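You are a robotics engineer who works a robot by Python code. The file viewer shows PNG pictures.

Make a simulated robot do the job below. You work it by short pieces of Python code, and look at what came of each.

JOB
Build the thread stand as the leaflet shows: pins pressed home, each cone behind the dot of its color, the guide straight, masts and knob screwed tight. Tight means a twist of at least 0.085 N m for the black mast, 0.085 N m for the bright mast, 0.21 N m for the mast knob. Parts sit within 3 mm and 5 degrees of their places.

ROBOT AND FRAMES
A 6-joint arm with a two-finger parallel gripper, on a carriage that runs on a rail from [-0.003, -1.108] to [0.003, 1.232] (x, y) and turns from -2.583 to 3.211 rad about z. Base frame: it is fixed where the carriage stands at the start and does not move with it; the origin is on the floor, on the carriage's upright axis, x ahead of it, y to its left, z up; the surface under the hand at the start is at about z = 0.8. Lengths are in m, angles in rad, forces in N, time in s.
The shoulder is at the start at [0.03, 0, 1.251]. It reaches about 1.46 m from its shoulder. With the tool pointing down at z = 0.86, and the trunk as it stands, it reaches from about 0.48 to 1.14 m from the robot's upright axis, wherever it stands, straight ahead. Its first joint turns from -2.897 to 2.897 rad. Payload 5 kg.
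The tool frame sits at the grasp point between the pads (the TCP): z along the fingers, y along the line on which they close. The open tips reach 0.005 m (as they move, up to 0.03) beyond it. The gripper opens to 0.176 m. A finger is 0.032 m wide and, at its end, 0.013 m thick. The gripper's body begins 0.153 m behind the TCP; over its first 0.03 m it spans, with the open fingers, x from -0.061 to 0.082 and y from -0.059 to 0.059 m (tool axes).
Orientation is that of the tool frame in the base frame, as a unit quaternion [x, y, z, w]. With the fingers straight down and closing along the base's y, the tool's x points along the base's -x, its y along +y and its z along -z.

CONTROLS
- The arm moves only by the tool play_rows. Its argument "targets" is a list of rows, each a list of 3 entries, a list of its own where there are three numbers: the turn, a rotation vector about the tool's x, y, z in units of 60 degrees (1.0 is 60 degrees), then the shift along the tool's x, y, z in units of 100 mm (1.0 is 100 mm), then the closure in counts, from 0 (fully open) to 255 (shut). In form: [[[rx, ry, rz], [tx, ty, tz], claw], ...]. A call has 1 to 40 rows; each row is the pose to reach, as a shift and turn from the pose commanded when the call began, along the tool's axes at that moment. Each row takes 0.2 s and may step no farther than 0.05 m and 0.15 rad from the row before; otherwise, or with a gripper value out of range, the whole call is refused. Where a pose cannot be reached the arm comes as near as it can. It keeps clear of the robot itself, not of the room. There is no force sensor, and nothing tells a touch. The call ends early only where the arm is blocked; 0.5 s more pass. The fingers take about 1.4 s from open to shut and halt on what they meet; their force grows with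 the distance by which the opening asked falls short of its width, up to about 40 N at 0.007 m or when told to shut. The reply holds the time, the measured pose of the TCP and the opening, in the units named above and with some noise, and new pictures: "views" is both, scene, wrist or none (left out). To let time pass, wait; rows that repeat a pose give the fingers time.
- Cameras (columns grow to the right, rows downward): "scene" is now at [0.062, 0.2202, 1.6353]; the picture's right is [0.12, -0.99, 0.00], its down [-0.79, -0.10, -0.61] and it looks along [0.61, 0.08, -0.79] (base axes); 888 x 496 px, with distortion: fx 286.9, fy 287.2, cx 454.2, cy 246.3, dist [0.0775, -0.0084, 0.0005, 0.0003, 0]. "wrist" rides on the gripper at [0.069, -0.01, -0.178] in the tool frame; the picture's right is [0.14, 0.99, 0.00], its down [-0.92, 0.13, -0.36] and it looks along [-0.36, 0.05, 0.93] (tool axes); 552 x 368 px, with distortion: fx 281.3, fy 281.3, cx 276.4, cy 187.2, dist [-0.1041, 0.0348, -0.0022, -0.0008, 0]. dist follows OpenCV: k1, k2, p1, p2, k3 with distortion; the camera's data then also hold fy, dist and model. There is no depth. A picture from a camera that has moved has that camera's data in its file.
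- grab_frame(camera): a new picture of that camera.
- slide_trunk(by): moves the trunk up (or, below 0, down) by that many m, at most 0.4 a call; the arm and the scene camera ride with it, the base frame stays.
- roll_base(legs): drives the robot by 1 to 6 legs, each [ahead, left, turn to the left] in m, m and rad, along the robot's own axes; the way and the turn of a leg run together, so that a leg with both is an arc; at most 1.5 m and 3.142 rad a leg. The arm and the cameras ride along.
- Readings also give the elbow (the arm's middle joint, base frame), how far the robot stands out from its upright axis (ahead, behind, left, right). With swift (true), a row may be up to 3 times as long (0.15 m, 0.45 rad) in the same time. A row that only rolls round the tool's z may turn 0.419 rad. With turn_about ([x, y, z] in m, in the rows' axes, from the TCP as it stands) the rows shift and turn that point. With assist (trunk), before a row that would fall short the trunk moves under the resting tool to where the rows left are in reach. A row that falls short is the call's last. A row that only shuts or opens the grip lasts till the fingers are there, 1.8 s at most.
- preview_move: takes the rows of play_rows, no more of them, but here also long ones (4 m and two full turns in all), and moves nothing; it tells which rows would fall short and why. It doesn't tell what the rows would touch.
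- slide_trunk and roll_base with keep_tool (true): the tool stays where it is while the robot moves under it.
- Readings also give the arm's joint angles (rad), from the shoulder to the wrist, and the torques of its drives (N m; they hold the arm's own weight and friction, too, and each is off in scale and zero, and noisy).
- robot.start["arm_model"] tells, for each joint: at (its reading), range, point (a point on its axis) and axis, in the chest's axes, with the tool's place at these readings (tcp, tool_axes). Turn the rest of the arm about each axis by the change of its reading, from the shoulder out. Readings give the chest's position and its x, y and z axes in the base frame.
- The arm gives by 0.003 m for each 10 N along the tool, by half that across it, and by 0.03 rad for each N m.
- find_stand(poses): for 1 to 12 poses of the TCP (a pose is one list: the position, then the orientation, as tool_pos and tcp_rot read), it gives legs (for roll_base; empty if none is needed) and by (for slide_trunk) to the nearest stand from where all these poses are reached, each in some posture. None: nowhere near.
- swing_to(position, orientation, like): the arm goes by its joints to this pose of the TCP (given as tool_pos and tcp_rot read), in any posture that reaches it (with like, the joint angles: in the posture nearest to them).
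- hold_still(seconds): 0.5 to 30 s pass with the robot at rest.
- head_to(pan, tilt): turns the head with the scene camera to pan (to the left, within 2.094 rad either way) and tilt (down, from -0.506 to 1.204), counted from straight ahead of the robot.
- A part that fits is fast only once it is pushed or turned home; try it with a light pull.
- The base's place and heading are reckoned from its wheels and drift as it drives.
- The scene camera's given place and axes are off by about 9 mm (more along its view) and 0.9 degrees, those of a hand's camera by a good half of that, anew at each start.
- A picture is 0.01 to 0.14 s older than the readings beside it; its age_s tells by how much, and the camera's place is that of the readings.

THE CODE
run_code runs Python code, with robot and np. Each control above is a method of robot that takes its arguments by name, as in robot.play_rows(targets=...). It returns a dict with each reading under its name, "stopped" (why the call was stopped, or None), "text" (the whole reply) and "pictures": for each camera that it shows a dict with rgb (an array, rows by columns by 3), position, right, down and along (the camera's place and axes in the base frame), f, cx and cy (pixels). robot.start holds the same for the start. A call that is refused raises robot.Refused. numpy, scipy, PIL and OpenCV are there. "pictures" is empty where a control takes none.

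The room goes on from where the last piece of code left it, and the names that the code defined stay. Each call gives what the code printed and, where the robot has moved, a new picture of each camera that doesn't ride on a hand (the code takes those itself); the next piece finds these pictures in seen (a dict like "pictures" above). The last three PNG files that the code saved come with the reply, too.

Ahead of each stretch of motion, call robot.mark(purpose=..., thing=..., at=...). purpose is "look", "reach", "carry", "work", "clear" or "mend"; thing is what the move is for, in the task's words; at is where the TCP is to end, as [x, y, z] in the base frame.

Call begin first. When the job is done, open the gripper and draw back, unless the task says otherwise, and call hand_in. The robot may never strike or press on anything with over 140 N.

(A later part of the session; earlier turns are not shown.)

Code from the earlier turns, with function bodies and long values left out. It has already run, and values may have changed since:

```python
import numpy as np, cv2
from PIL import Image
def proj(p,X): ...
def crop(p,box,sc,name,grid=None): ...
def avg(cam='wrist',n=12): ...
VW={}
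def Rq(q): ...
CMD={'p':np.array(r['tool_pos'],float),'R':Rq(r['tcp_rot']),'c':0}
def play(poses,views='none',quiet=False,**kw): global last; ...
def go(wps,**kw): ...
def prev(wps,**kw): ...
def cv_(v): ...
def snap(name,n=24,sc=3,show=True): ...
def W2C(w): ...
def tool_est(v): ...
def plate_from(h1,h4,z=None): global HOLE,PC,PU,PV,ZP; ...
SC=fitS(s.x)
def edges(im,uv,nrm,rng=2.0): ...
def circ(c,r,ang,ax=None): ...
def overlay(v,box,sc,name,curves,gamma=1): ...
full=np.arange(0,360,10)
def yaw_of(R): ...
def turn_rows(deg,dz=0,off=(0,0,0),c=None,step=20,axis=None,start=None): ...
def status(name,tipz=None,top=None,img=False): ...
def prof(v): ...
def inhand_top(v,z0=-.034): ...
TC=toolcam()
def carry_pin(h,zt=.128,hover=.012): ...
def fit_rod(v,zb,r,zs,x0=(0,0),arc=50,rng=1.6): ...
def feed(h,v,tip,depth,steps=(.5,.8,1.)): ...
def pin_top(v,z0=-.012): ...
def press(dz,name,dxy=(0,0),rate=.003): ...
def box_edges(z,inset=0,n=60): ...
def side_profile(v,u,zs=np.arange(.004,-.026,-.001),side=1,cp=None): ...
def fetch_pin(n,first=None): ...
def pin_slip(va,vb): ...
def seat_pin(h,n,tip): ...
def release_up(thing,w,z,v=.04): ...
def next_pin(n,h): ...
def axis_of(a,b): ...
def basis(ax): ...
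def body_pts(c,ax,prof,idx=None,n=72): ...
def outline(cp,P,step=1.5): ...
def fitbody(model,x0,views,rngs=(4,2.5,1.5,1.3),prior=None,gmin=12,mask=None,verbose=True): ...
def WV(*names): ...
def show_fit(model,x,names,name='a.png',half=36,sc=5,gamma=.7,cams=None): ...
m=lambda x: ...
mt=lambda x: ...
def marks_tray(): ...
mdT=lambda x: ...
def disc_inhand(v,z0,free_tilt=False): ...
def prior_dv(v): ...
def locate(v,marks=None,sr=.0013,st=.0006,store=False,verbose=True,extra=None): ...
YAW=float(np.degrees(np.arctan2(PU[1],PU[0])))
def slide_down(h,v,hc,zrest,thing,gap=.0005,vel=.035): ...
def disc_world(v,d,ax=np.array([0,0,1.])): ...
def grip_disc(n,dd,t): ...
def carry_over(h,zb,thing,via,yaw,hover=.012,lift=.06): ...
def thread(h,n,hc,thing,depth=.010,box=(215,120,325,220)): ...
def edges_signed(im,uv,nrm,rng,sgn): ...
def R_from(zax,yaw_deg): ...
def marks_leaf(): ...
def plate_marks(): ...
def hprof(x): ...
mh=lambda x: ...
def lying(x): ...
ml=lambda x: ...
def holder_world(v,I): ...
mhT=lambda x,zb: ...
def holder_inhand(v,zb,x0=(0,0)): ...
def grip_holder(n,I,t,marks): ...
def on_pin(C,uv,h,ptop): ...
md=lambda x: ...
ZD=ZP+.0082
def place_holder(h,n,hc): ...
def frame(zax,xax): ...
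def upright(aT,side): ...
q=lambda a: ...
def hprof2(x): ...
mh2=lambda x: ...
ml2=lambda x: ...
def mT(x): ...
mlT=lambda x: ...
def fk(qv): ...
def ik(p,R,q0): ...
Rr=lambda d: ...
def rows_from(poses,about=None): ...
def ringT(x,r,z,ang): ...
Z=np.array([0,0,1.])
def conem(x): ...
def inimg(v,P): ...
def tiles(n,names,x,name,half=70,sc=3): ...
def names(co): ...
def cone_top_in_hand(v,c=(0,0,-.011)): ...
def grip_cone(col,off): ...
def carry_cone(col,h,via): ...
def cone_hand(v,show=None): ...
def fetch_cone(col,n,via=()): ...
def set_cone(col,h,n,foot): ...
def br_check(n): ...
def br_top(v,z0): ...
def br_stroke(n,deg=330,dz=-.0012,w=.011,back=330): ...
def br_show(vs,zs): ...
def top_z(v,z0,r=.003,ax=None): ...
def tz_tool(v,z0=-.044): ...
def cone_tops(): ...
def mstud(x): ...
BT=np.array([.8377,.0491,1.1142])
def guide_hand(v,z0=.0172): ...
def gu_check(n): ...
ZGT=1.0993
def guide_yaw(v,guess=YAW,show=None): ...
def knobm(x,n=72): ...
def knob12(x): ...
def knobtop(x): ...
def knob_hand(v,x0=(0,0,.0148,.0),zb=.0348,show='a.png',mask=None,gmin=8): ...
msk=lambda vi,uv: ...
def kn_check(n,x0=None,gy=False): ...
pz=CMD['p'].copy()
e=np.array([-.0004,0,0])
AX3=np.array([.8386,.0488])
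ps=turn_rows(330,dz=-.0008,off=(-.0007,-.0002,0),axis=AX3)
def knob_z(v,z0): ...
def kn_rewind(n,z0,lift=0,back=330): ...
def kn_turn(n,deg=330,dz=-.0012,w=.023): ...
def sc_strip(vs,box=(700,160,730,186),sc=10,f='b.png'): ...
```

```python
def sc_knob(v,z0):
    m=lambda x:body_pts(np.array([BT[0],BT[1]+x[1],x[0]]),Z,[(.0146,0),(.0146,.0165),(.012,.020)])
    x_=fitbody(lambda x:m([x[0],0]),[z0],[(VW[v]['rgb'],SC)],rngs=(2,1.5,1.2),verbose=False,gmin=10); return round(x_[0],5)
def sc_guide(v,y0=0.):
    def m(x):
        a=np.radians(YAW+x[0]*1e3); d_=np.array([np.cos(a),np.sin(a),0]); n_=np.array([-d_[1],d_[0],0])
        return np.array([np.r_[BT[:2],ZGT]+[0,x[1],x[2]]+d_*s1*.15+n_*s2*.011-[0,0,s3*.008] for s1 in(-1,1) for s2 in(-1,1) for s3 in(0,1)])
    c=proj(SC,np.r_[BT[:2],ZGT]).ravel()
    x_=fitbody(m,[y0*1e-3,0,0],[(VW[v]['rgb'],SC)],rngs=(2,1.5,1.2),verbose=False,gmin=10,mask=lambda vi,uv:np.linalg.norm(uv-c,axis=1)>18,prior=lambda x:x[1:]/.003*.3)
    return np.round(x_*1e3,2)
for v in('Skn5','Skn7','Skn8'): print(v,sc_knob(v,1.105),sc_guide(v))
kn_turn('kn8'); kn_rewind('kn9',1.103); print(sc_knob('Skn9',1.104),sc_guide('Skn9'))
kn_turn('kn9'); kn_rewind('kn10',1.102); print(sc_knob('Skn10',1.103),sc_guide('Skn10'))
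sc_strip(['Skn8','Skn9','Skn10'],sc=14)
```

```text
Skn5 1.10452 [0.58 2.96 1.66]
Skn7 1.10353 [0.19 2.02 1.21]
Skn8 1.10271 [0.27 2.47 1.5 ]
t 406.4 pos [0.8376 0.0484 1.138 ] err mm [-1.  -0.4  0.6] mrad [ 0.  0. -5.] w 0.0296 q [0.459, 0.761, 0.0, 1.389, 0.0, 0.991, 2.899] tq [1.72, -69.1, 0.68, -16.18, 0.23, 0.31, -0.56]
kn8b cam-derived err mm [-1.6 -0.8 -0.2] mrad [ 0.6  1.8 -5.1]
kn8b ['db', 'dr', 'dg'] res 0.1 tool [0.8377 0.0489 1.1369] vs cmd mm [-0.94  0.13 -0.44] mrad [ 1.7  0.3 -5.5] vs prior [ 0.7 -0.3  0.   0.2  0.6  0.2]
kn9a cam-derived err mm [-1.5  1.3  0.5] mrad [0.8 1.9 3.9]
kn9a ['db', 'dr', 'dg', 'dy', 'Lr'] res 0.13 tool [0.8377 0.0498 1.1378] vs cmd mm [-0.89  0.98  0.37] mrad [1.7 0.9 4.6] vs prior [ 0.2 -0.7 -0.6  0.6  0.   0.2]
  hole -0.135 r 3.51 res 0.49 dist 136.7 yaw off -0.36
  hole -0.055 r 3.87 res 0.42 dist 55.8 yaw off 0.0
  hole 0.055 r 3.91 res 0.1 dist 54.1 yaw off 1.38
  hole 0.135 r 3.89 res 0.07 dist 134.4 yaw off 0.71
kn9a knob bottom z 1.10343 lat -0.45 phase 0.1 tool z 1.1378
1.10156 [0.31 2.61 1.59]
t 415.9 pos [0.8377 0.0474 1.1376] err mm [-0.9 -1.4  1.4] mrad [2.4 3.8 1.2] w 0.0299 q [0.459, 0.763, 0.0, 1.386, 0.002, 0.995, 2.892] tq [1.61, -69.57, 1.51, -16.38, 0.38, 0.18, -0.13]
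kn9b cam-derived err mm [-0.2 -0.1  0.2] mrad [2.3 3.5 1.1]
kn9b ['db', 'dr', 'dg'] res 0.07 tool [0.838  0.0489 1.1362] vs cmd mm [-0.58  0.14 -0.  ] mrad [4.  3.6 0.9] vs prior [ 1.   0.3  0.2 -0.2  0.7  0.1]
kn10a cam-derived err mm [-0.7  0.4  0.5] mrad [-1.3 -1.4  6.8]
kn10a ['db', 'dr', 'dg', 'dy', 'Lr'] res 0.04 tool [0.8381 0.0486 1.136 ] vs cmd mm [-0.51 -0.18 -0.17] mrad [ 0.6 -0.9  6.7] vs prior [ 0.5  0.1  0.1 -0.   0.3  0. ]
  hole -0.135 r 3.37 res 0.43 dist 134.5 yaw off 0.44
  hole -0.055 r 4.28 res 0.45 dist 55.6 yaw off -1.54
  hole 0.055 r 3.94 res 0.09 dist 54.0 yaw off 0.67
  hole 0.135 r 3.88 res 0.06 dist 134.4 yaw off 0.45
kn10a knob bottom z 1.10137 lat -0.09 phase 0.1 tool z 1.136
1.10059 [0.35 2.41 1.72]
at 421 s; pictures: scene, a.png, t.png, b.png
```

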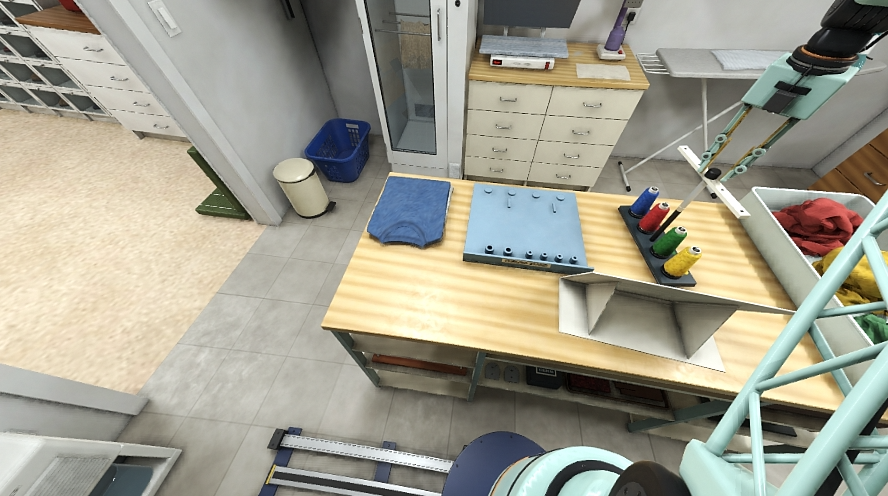

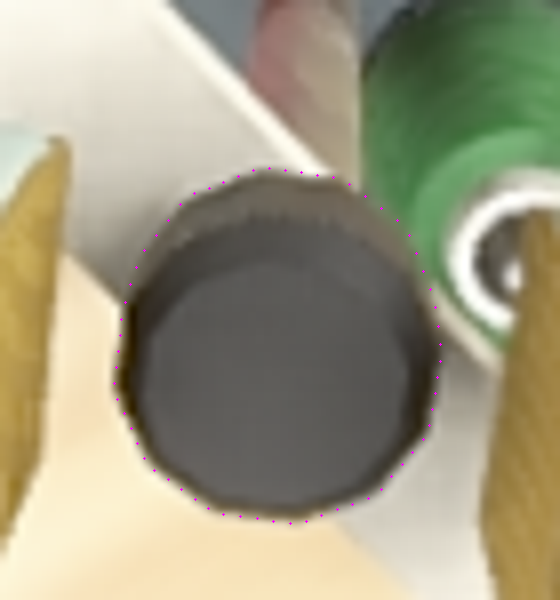

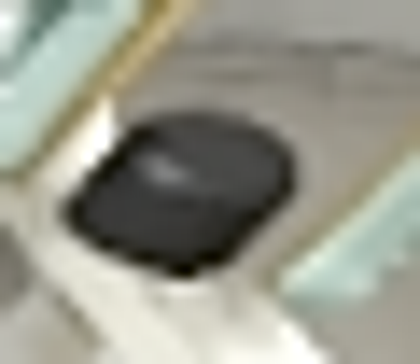

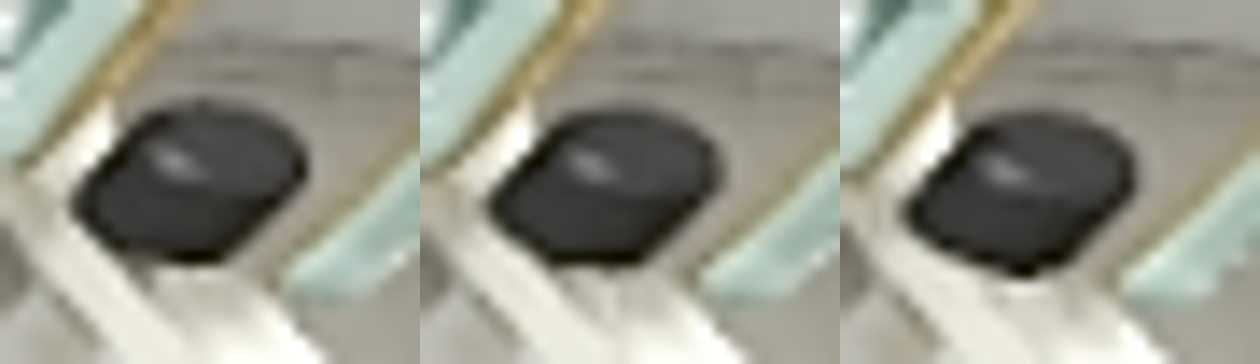

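```python
def knob_phase(v,guess):
    best=None
    for ph in(guess,guess+10,guess-10):
        def m(x):
            a=np.radians(x[2]*1e3+15+np.arange(12)*30.); ring=np.c_[np.cos(a),np.sin(a),0*a]
            return np.concatenate([np.array([x[0],x[1],z_])+ring*.0148 for z_ in(.0348,.0181)])
        x_=fitbody(m,[-.0006,0,ph*1e-3],[(VW[v]['rgb'],TC)],rngs=(2.5,1.5,1.2),mask=lambda vi,uv:(np.abs(uv[:,0]-270)<16),gmin=8,verbose=False)
        A,Bv,F,uv,nr=outline(TC,m(x_),1.0); ok=np.abs(uv[:,0]-270)<16; e_,G=edges(VW[v]['rgb'],uv[ok],nr[ok],1.2); sc=np.mean(np.minimum(np.abs(((e_-uv[ok])*nr[ok]).sum(1)),.5))
        if best is None or sc<best[0]: best=(sc,x_)
    return (best[1][2]*1e3+15)%30-15,round(best[0],3),best[1][:2]*1e3
print([knob_phase(v,0) for v in('kn7b','kn8b','kn9b','kn10a')])
SEG=[]
def kn_seg(deg,first=False,dz=None):
    st=(CMD['p'],CMD['R'],W2C(.018)); ps=([st] if first else [])+turn_rows(deg,dz=-.00125*deg/360 if dz is None else dz,start=st,step=22)
    robot.mark(purpose='work',thing='mast knob',at=list(map(float,ps[-1][0])))
    res=play(ps,quiet=True); n='kt%d'%len(SEG); SEG.append(n)
    VW[n]=avg(n=10); VW[n]['cmd']=dict(CMD); VW[n]['res']=last; VW['S'+n]=avg('scene',8)
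    ph=knob_phase(n,0); g_=sc_guide('S'+n); er=(Rq(res['tcp_rot'])*CMD['R'].inv()).as_rotvec()
    print(n,'yaw',round(yaw_of(CMD['R'])),'phase',ph,'guide',g_,'lag',round(er[2]*1e3,1),'z',res['tool_pos'][2],'tq7',res['joint torques'][6],'w',res['gripper_width'])
    return ph[0],g_[0]
for i in range(6):
    ph,gy=kn_seg(40 if i else 40,first=(i==0))
    if abs(ph)>3 or abs(gy-.3)>1.2: break
Image.fromarray(np.hstack([np.array(crop(255*(VW[v]['rgb']/255)**.6,(245,145,295,200),4,'/tmp/t.png')) for v in SEG])).save('a.png')
```

```text
[(np.float64(-0.11026660545482514), np.float64(0.196), array([-0.76  , -0.2498])), (np.float64(0.6522796952640064), np.float64(0.168), array([-0.4526, -0.2269])), (np.float64(1.0848751384143789), np.float64(0.206), array([ 0.0737, -0.2576])), (np.float64(-0.30436604341865703), np.float64(0.161), array([-0.702 , -0.1958]))]
kt0 yaw 98 phase (np.float64(0.0037440097275460715), np.float64(0.185), array([-0.7311, -0.2114])) guide [0.39 1.24 0.69] lag -2.4 z 1.1371 tq7 -0.39 w 0.029
kt1 yaw 58 phase (np.float64(0.5646787773762636), np.float64(0.162), array([-0.7246, -0.245 ])) guide [0.45 0.93 0.63] lag 0.9 z 1.1369 tq7 -0.21 w 0.029
kt2 yaw 18 phase (np.float64(0.5413896965404419), np.float64(0.166), array([-0.7062, -0.1937])) guide [0.35 0.87 0.32] lag 1.0 z 1.1367 tq7 -0.41 w 0.029
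kt3 yaw -22 phase (np.float64(-13.213143605235748), np.float64(0.198), array([-0.3115, -0.2157])) guide [-0.06  2.14  1.26] lag 13.9 z 1.1367 tq7 0.17 w 0.0298
at 425 s; pictures: scene, t.png, a.png
```

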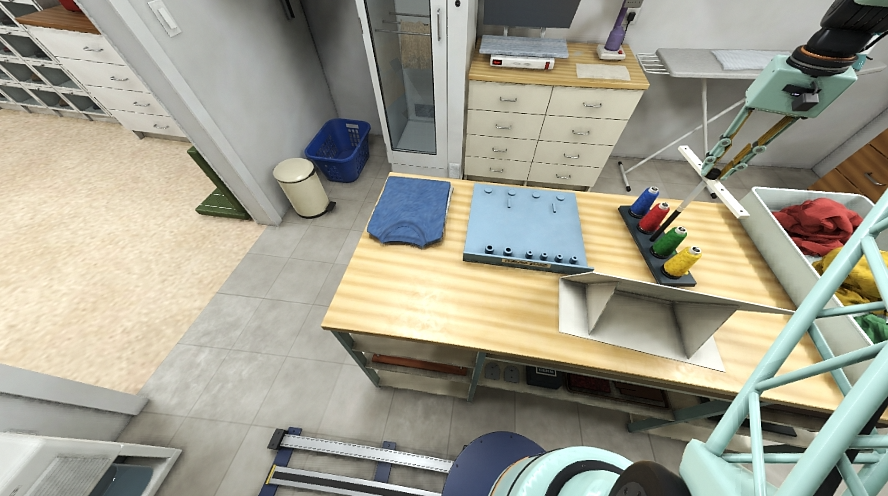

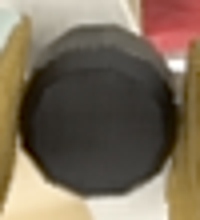

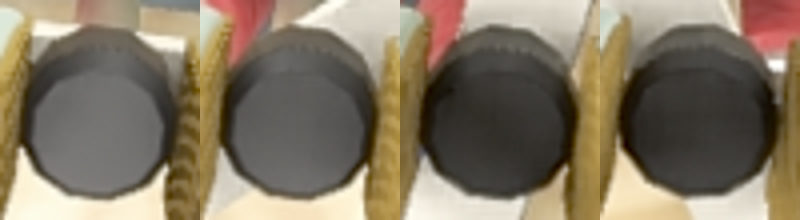

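```python
robot.mark(purpose='clear',thing='mast knob',at=list(map(float,CMD['p'])))
play([(CMD['p'],CMD['R'],W2C(.055))])
snap('kn11a',n=24,sc=2); t,R=locate('kn11a'); VW['Skn11']=avg('scene',24); guide_yaw('kn11a'); print(knob_phase('kn11a',-13)); print(sc_knob('Skn11',1.100),sc_guide('Skn11'))
crop(255*(VW['Skn11']['rgb']/255)**.8,(610,130,770,300),6,'a.png')
```

```text
t 425.5 pos [0.8373 0.0496 1.1367] err mm [-1.3  0.8  1.1] mrad [2.3 1.6 5.7] w 0.0548 q [0.459, 0.763, 0.0, 1.388, 0.0, 0.993, -0.077] tq [2.73, -69.69, 0.64, -17.01, 0.31, 0.38, -0.1]
kn11a cam-derived err mm [-1.   0.3  0.1] mrad [2.  0.9 3. ]
kn11a ['dg'] res 0.15 tool [0.837  0.0452 1.1354] vs cmd mm [-1.61 -3.62 -0.19] mrad [0.5 1.8 4. ] vs prior [-2.4  0.9  0.1 -0.6 -4.3  0.2]
  hole -0.055 r 4.5 res 0.22 dist 54.7 yaw off -2.97
  hole 0.055 r 5.09 res 0.23 dist 55.8 yaw off 3.68
  hole 0.135 r 4.53 res 0.16 dist 134.1 yaw off 1.49
(np.float64(-13.236825157127365), np.float64(0.177), array([-0.2691, -0.2056]))
1.10012 [0.15 2.45 1.44]
at 426 s; pictures: scene, w.png, a.png
```

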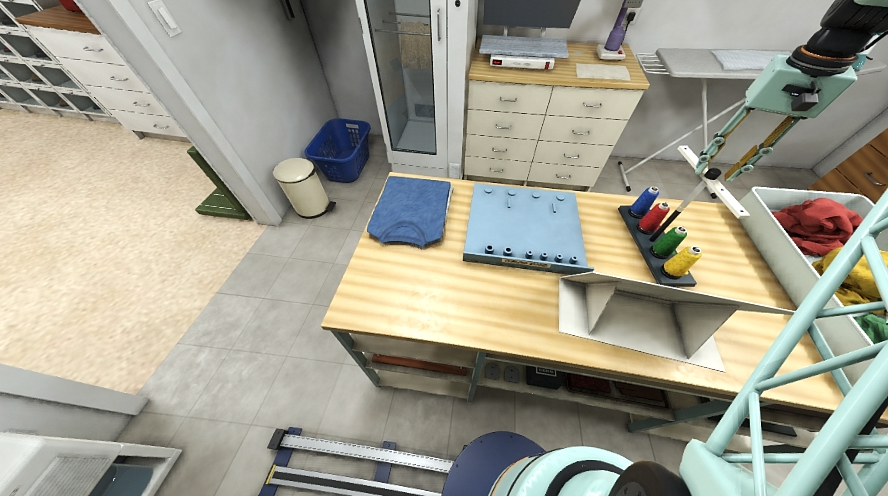

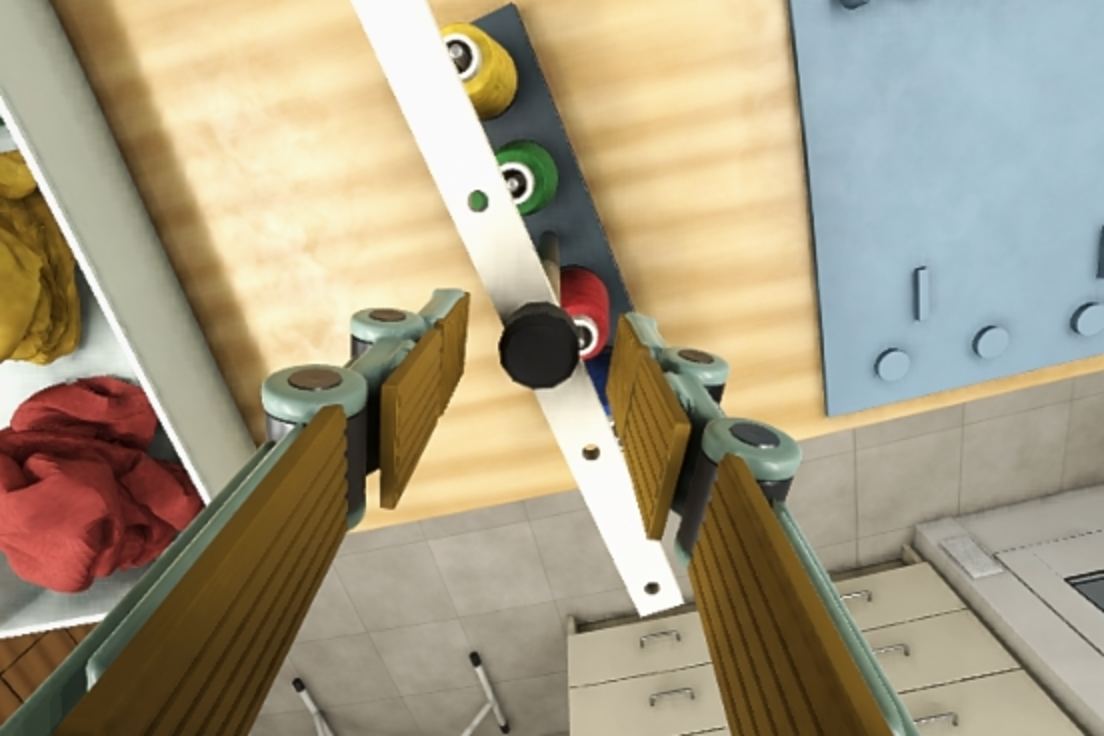

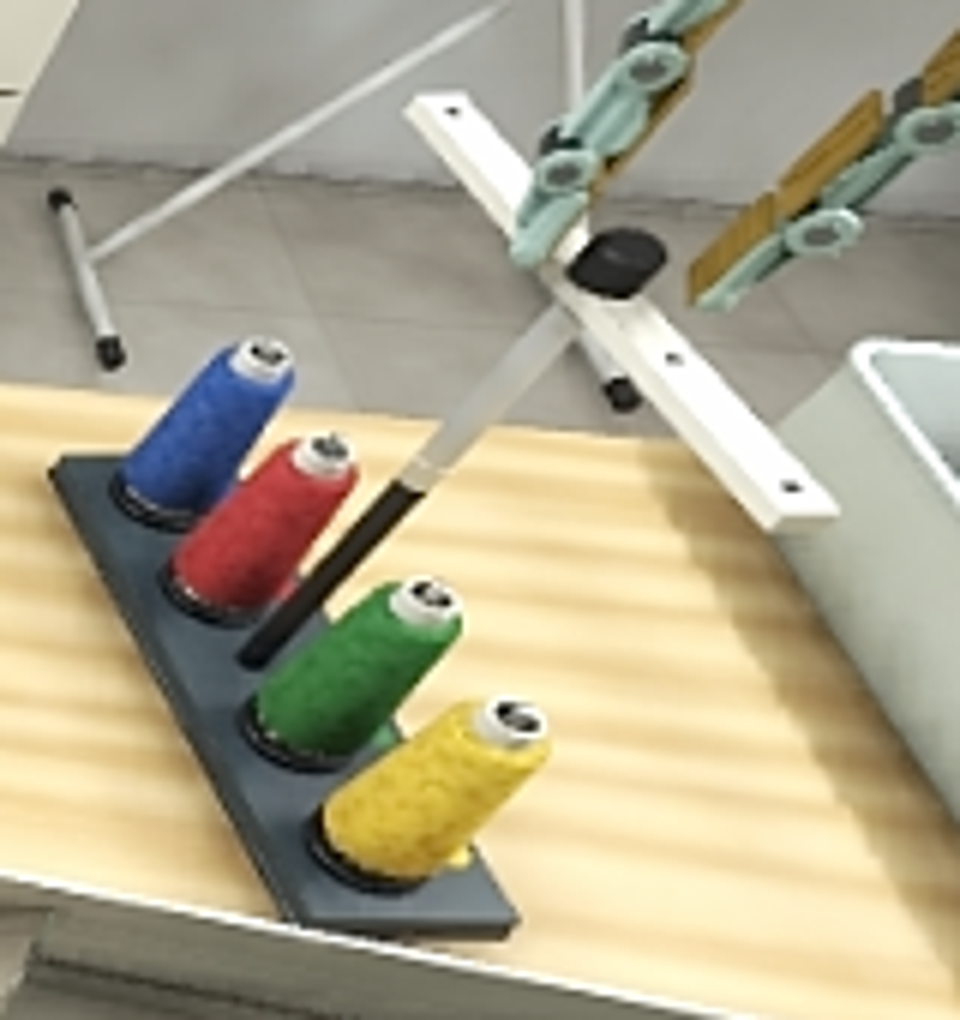

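```python
pz=CMD['p'].copy(); tg=np.array([.80,.20,1.25])
wps=[(pz+[0,0,.07],None,W2C(.06)),(tg,None,W2C(.10))]
prev(wps,blend=.04)
robot.mark(purpose='clear',thing='mast knob',at=list(map(float,tg)))
go(wps,blend=.04)
snap('end',n=24,sc=2); t,R=locate('end'); VW['Send']=avg('scene',24); guide_yaw('end'); print(sc_knob('Send',1.100),sc_guide('Send'))
cs=[]
for h in HOLE:
    c=np.r_[HOLE[h][:2],.9406]
    cs.append(np.r_[proj(cv_('end'),circ(c,.0126,full)),proj(cv_('end'),circ(np.r_[c[:2],ZP+.130],.004,full)),proj(cv_('end'),circ(np.r_[c[:2],ZD+.0105],.0288,full))])
c0=proj(cv_('end'),np.r_[PC[:2],.95]).ravel().astype(int); bx=(max(0,c0[0]-110),max(0,c0[1]-130),min(552,c0[0]+110),min(368,c0[1]+130))
overlay('end',bx,4,'a.png',cs,.9)
crop(255*(VW['Send']['rgb']/255)**.8,(610,130,770,300),6,'b.png')
```

```text
6 every row is in reach
t 427.3 pos [0.7989 0.1998 1.251 ] err mm [-1.1 -0.2  1. ] mrad [-6.7 -2.8 -0.2] w 0.0998 q [0.309, 0.546, 0.0, 1.557, -0.005, 1.035, 0.082] tq [1.99, -58.85, 0.77, -16.49, 0.39, 0.24, -0.34]
end cam-derived err mm [-1.2  0.8  0.2] mrad [-6.4 -4.2 -2.6]
end [] res 0 tool [0.799  0.2005 1.2497] vs cmd mm [-1.    0.48 -0.32] mrad [-5.9 -3.8 -1.8] vs prior [0. 0. 0. 0. 0. 0.]
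  hole -0.135 r 3.5 res 0.18 dist 135.2 yaw off 0.46
  hole -0.055 r 4.95 res 0.38 dist 58.9 yaw off 1.26
  hole 0.055 r 3.48 res 0.09 dist 55.3 yaw off -0.18
  hole 0.135 r 3.37 res 0.03 dist 135.1 yaw off 0.02
1.10011 [0.18 2.53 1.41]
at 427 s; pictures: scene, w.png, a.png, b.png
```

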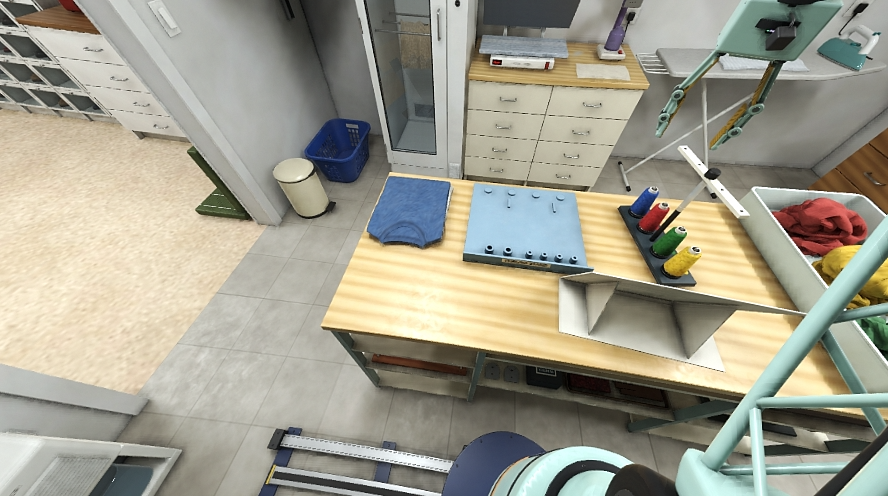

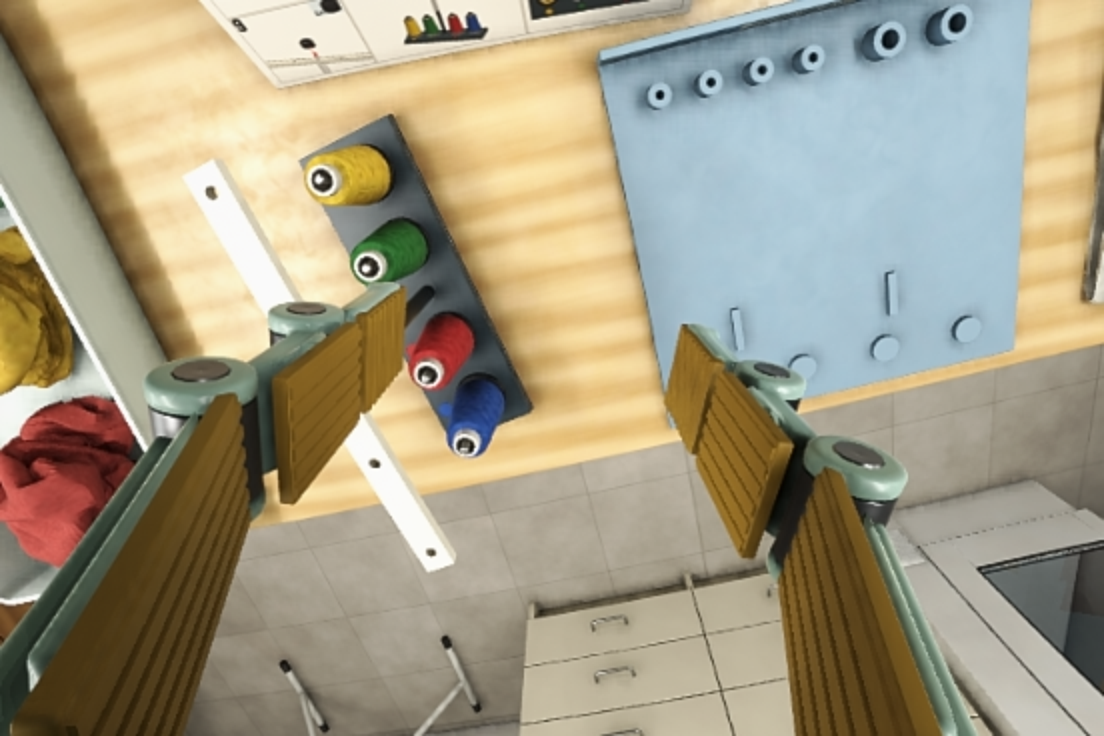

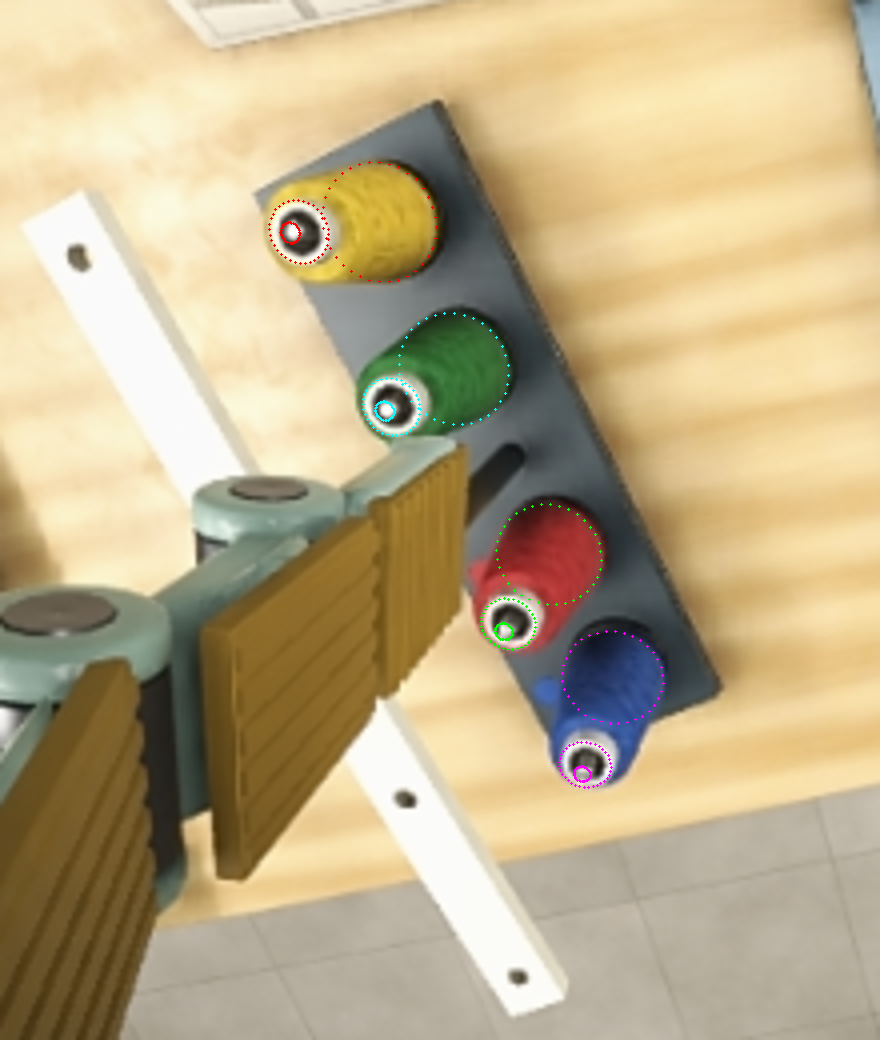

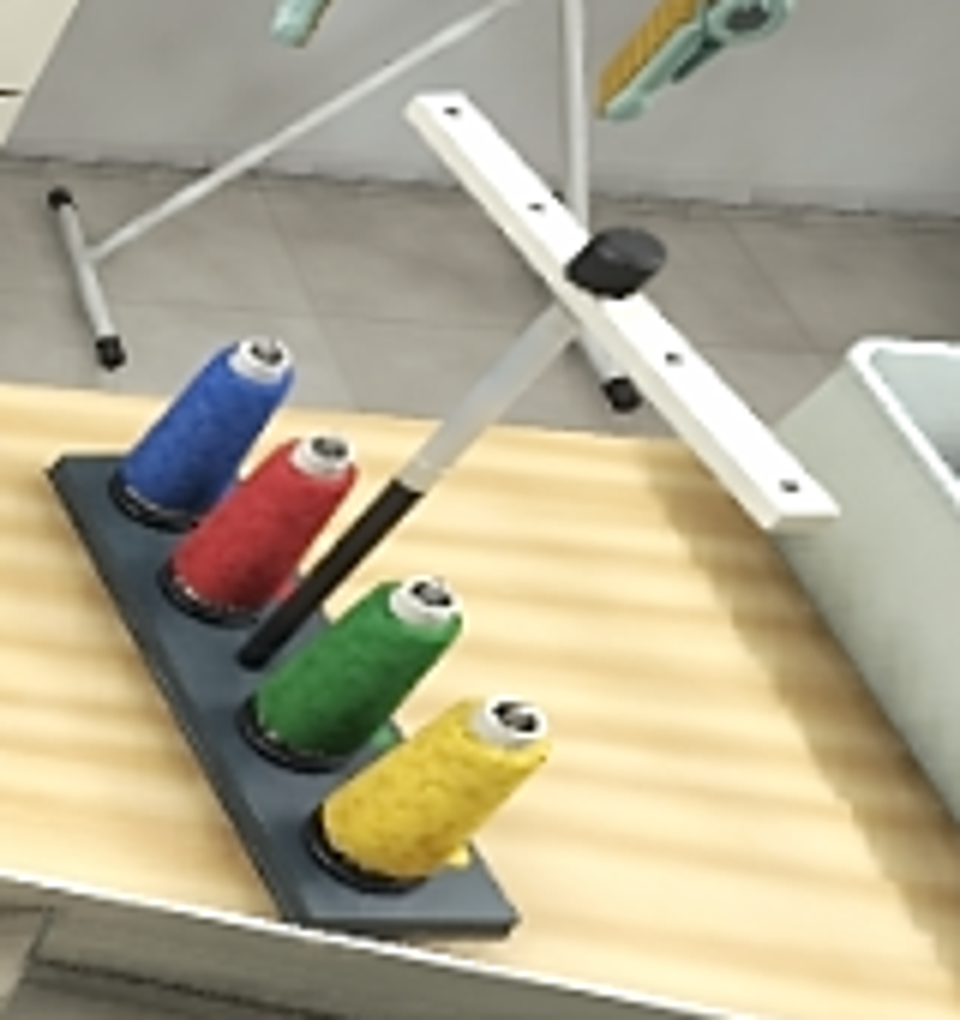

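Request:
hand_in()

```text
Handed in.
```

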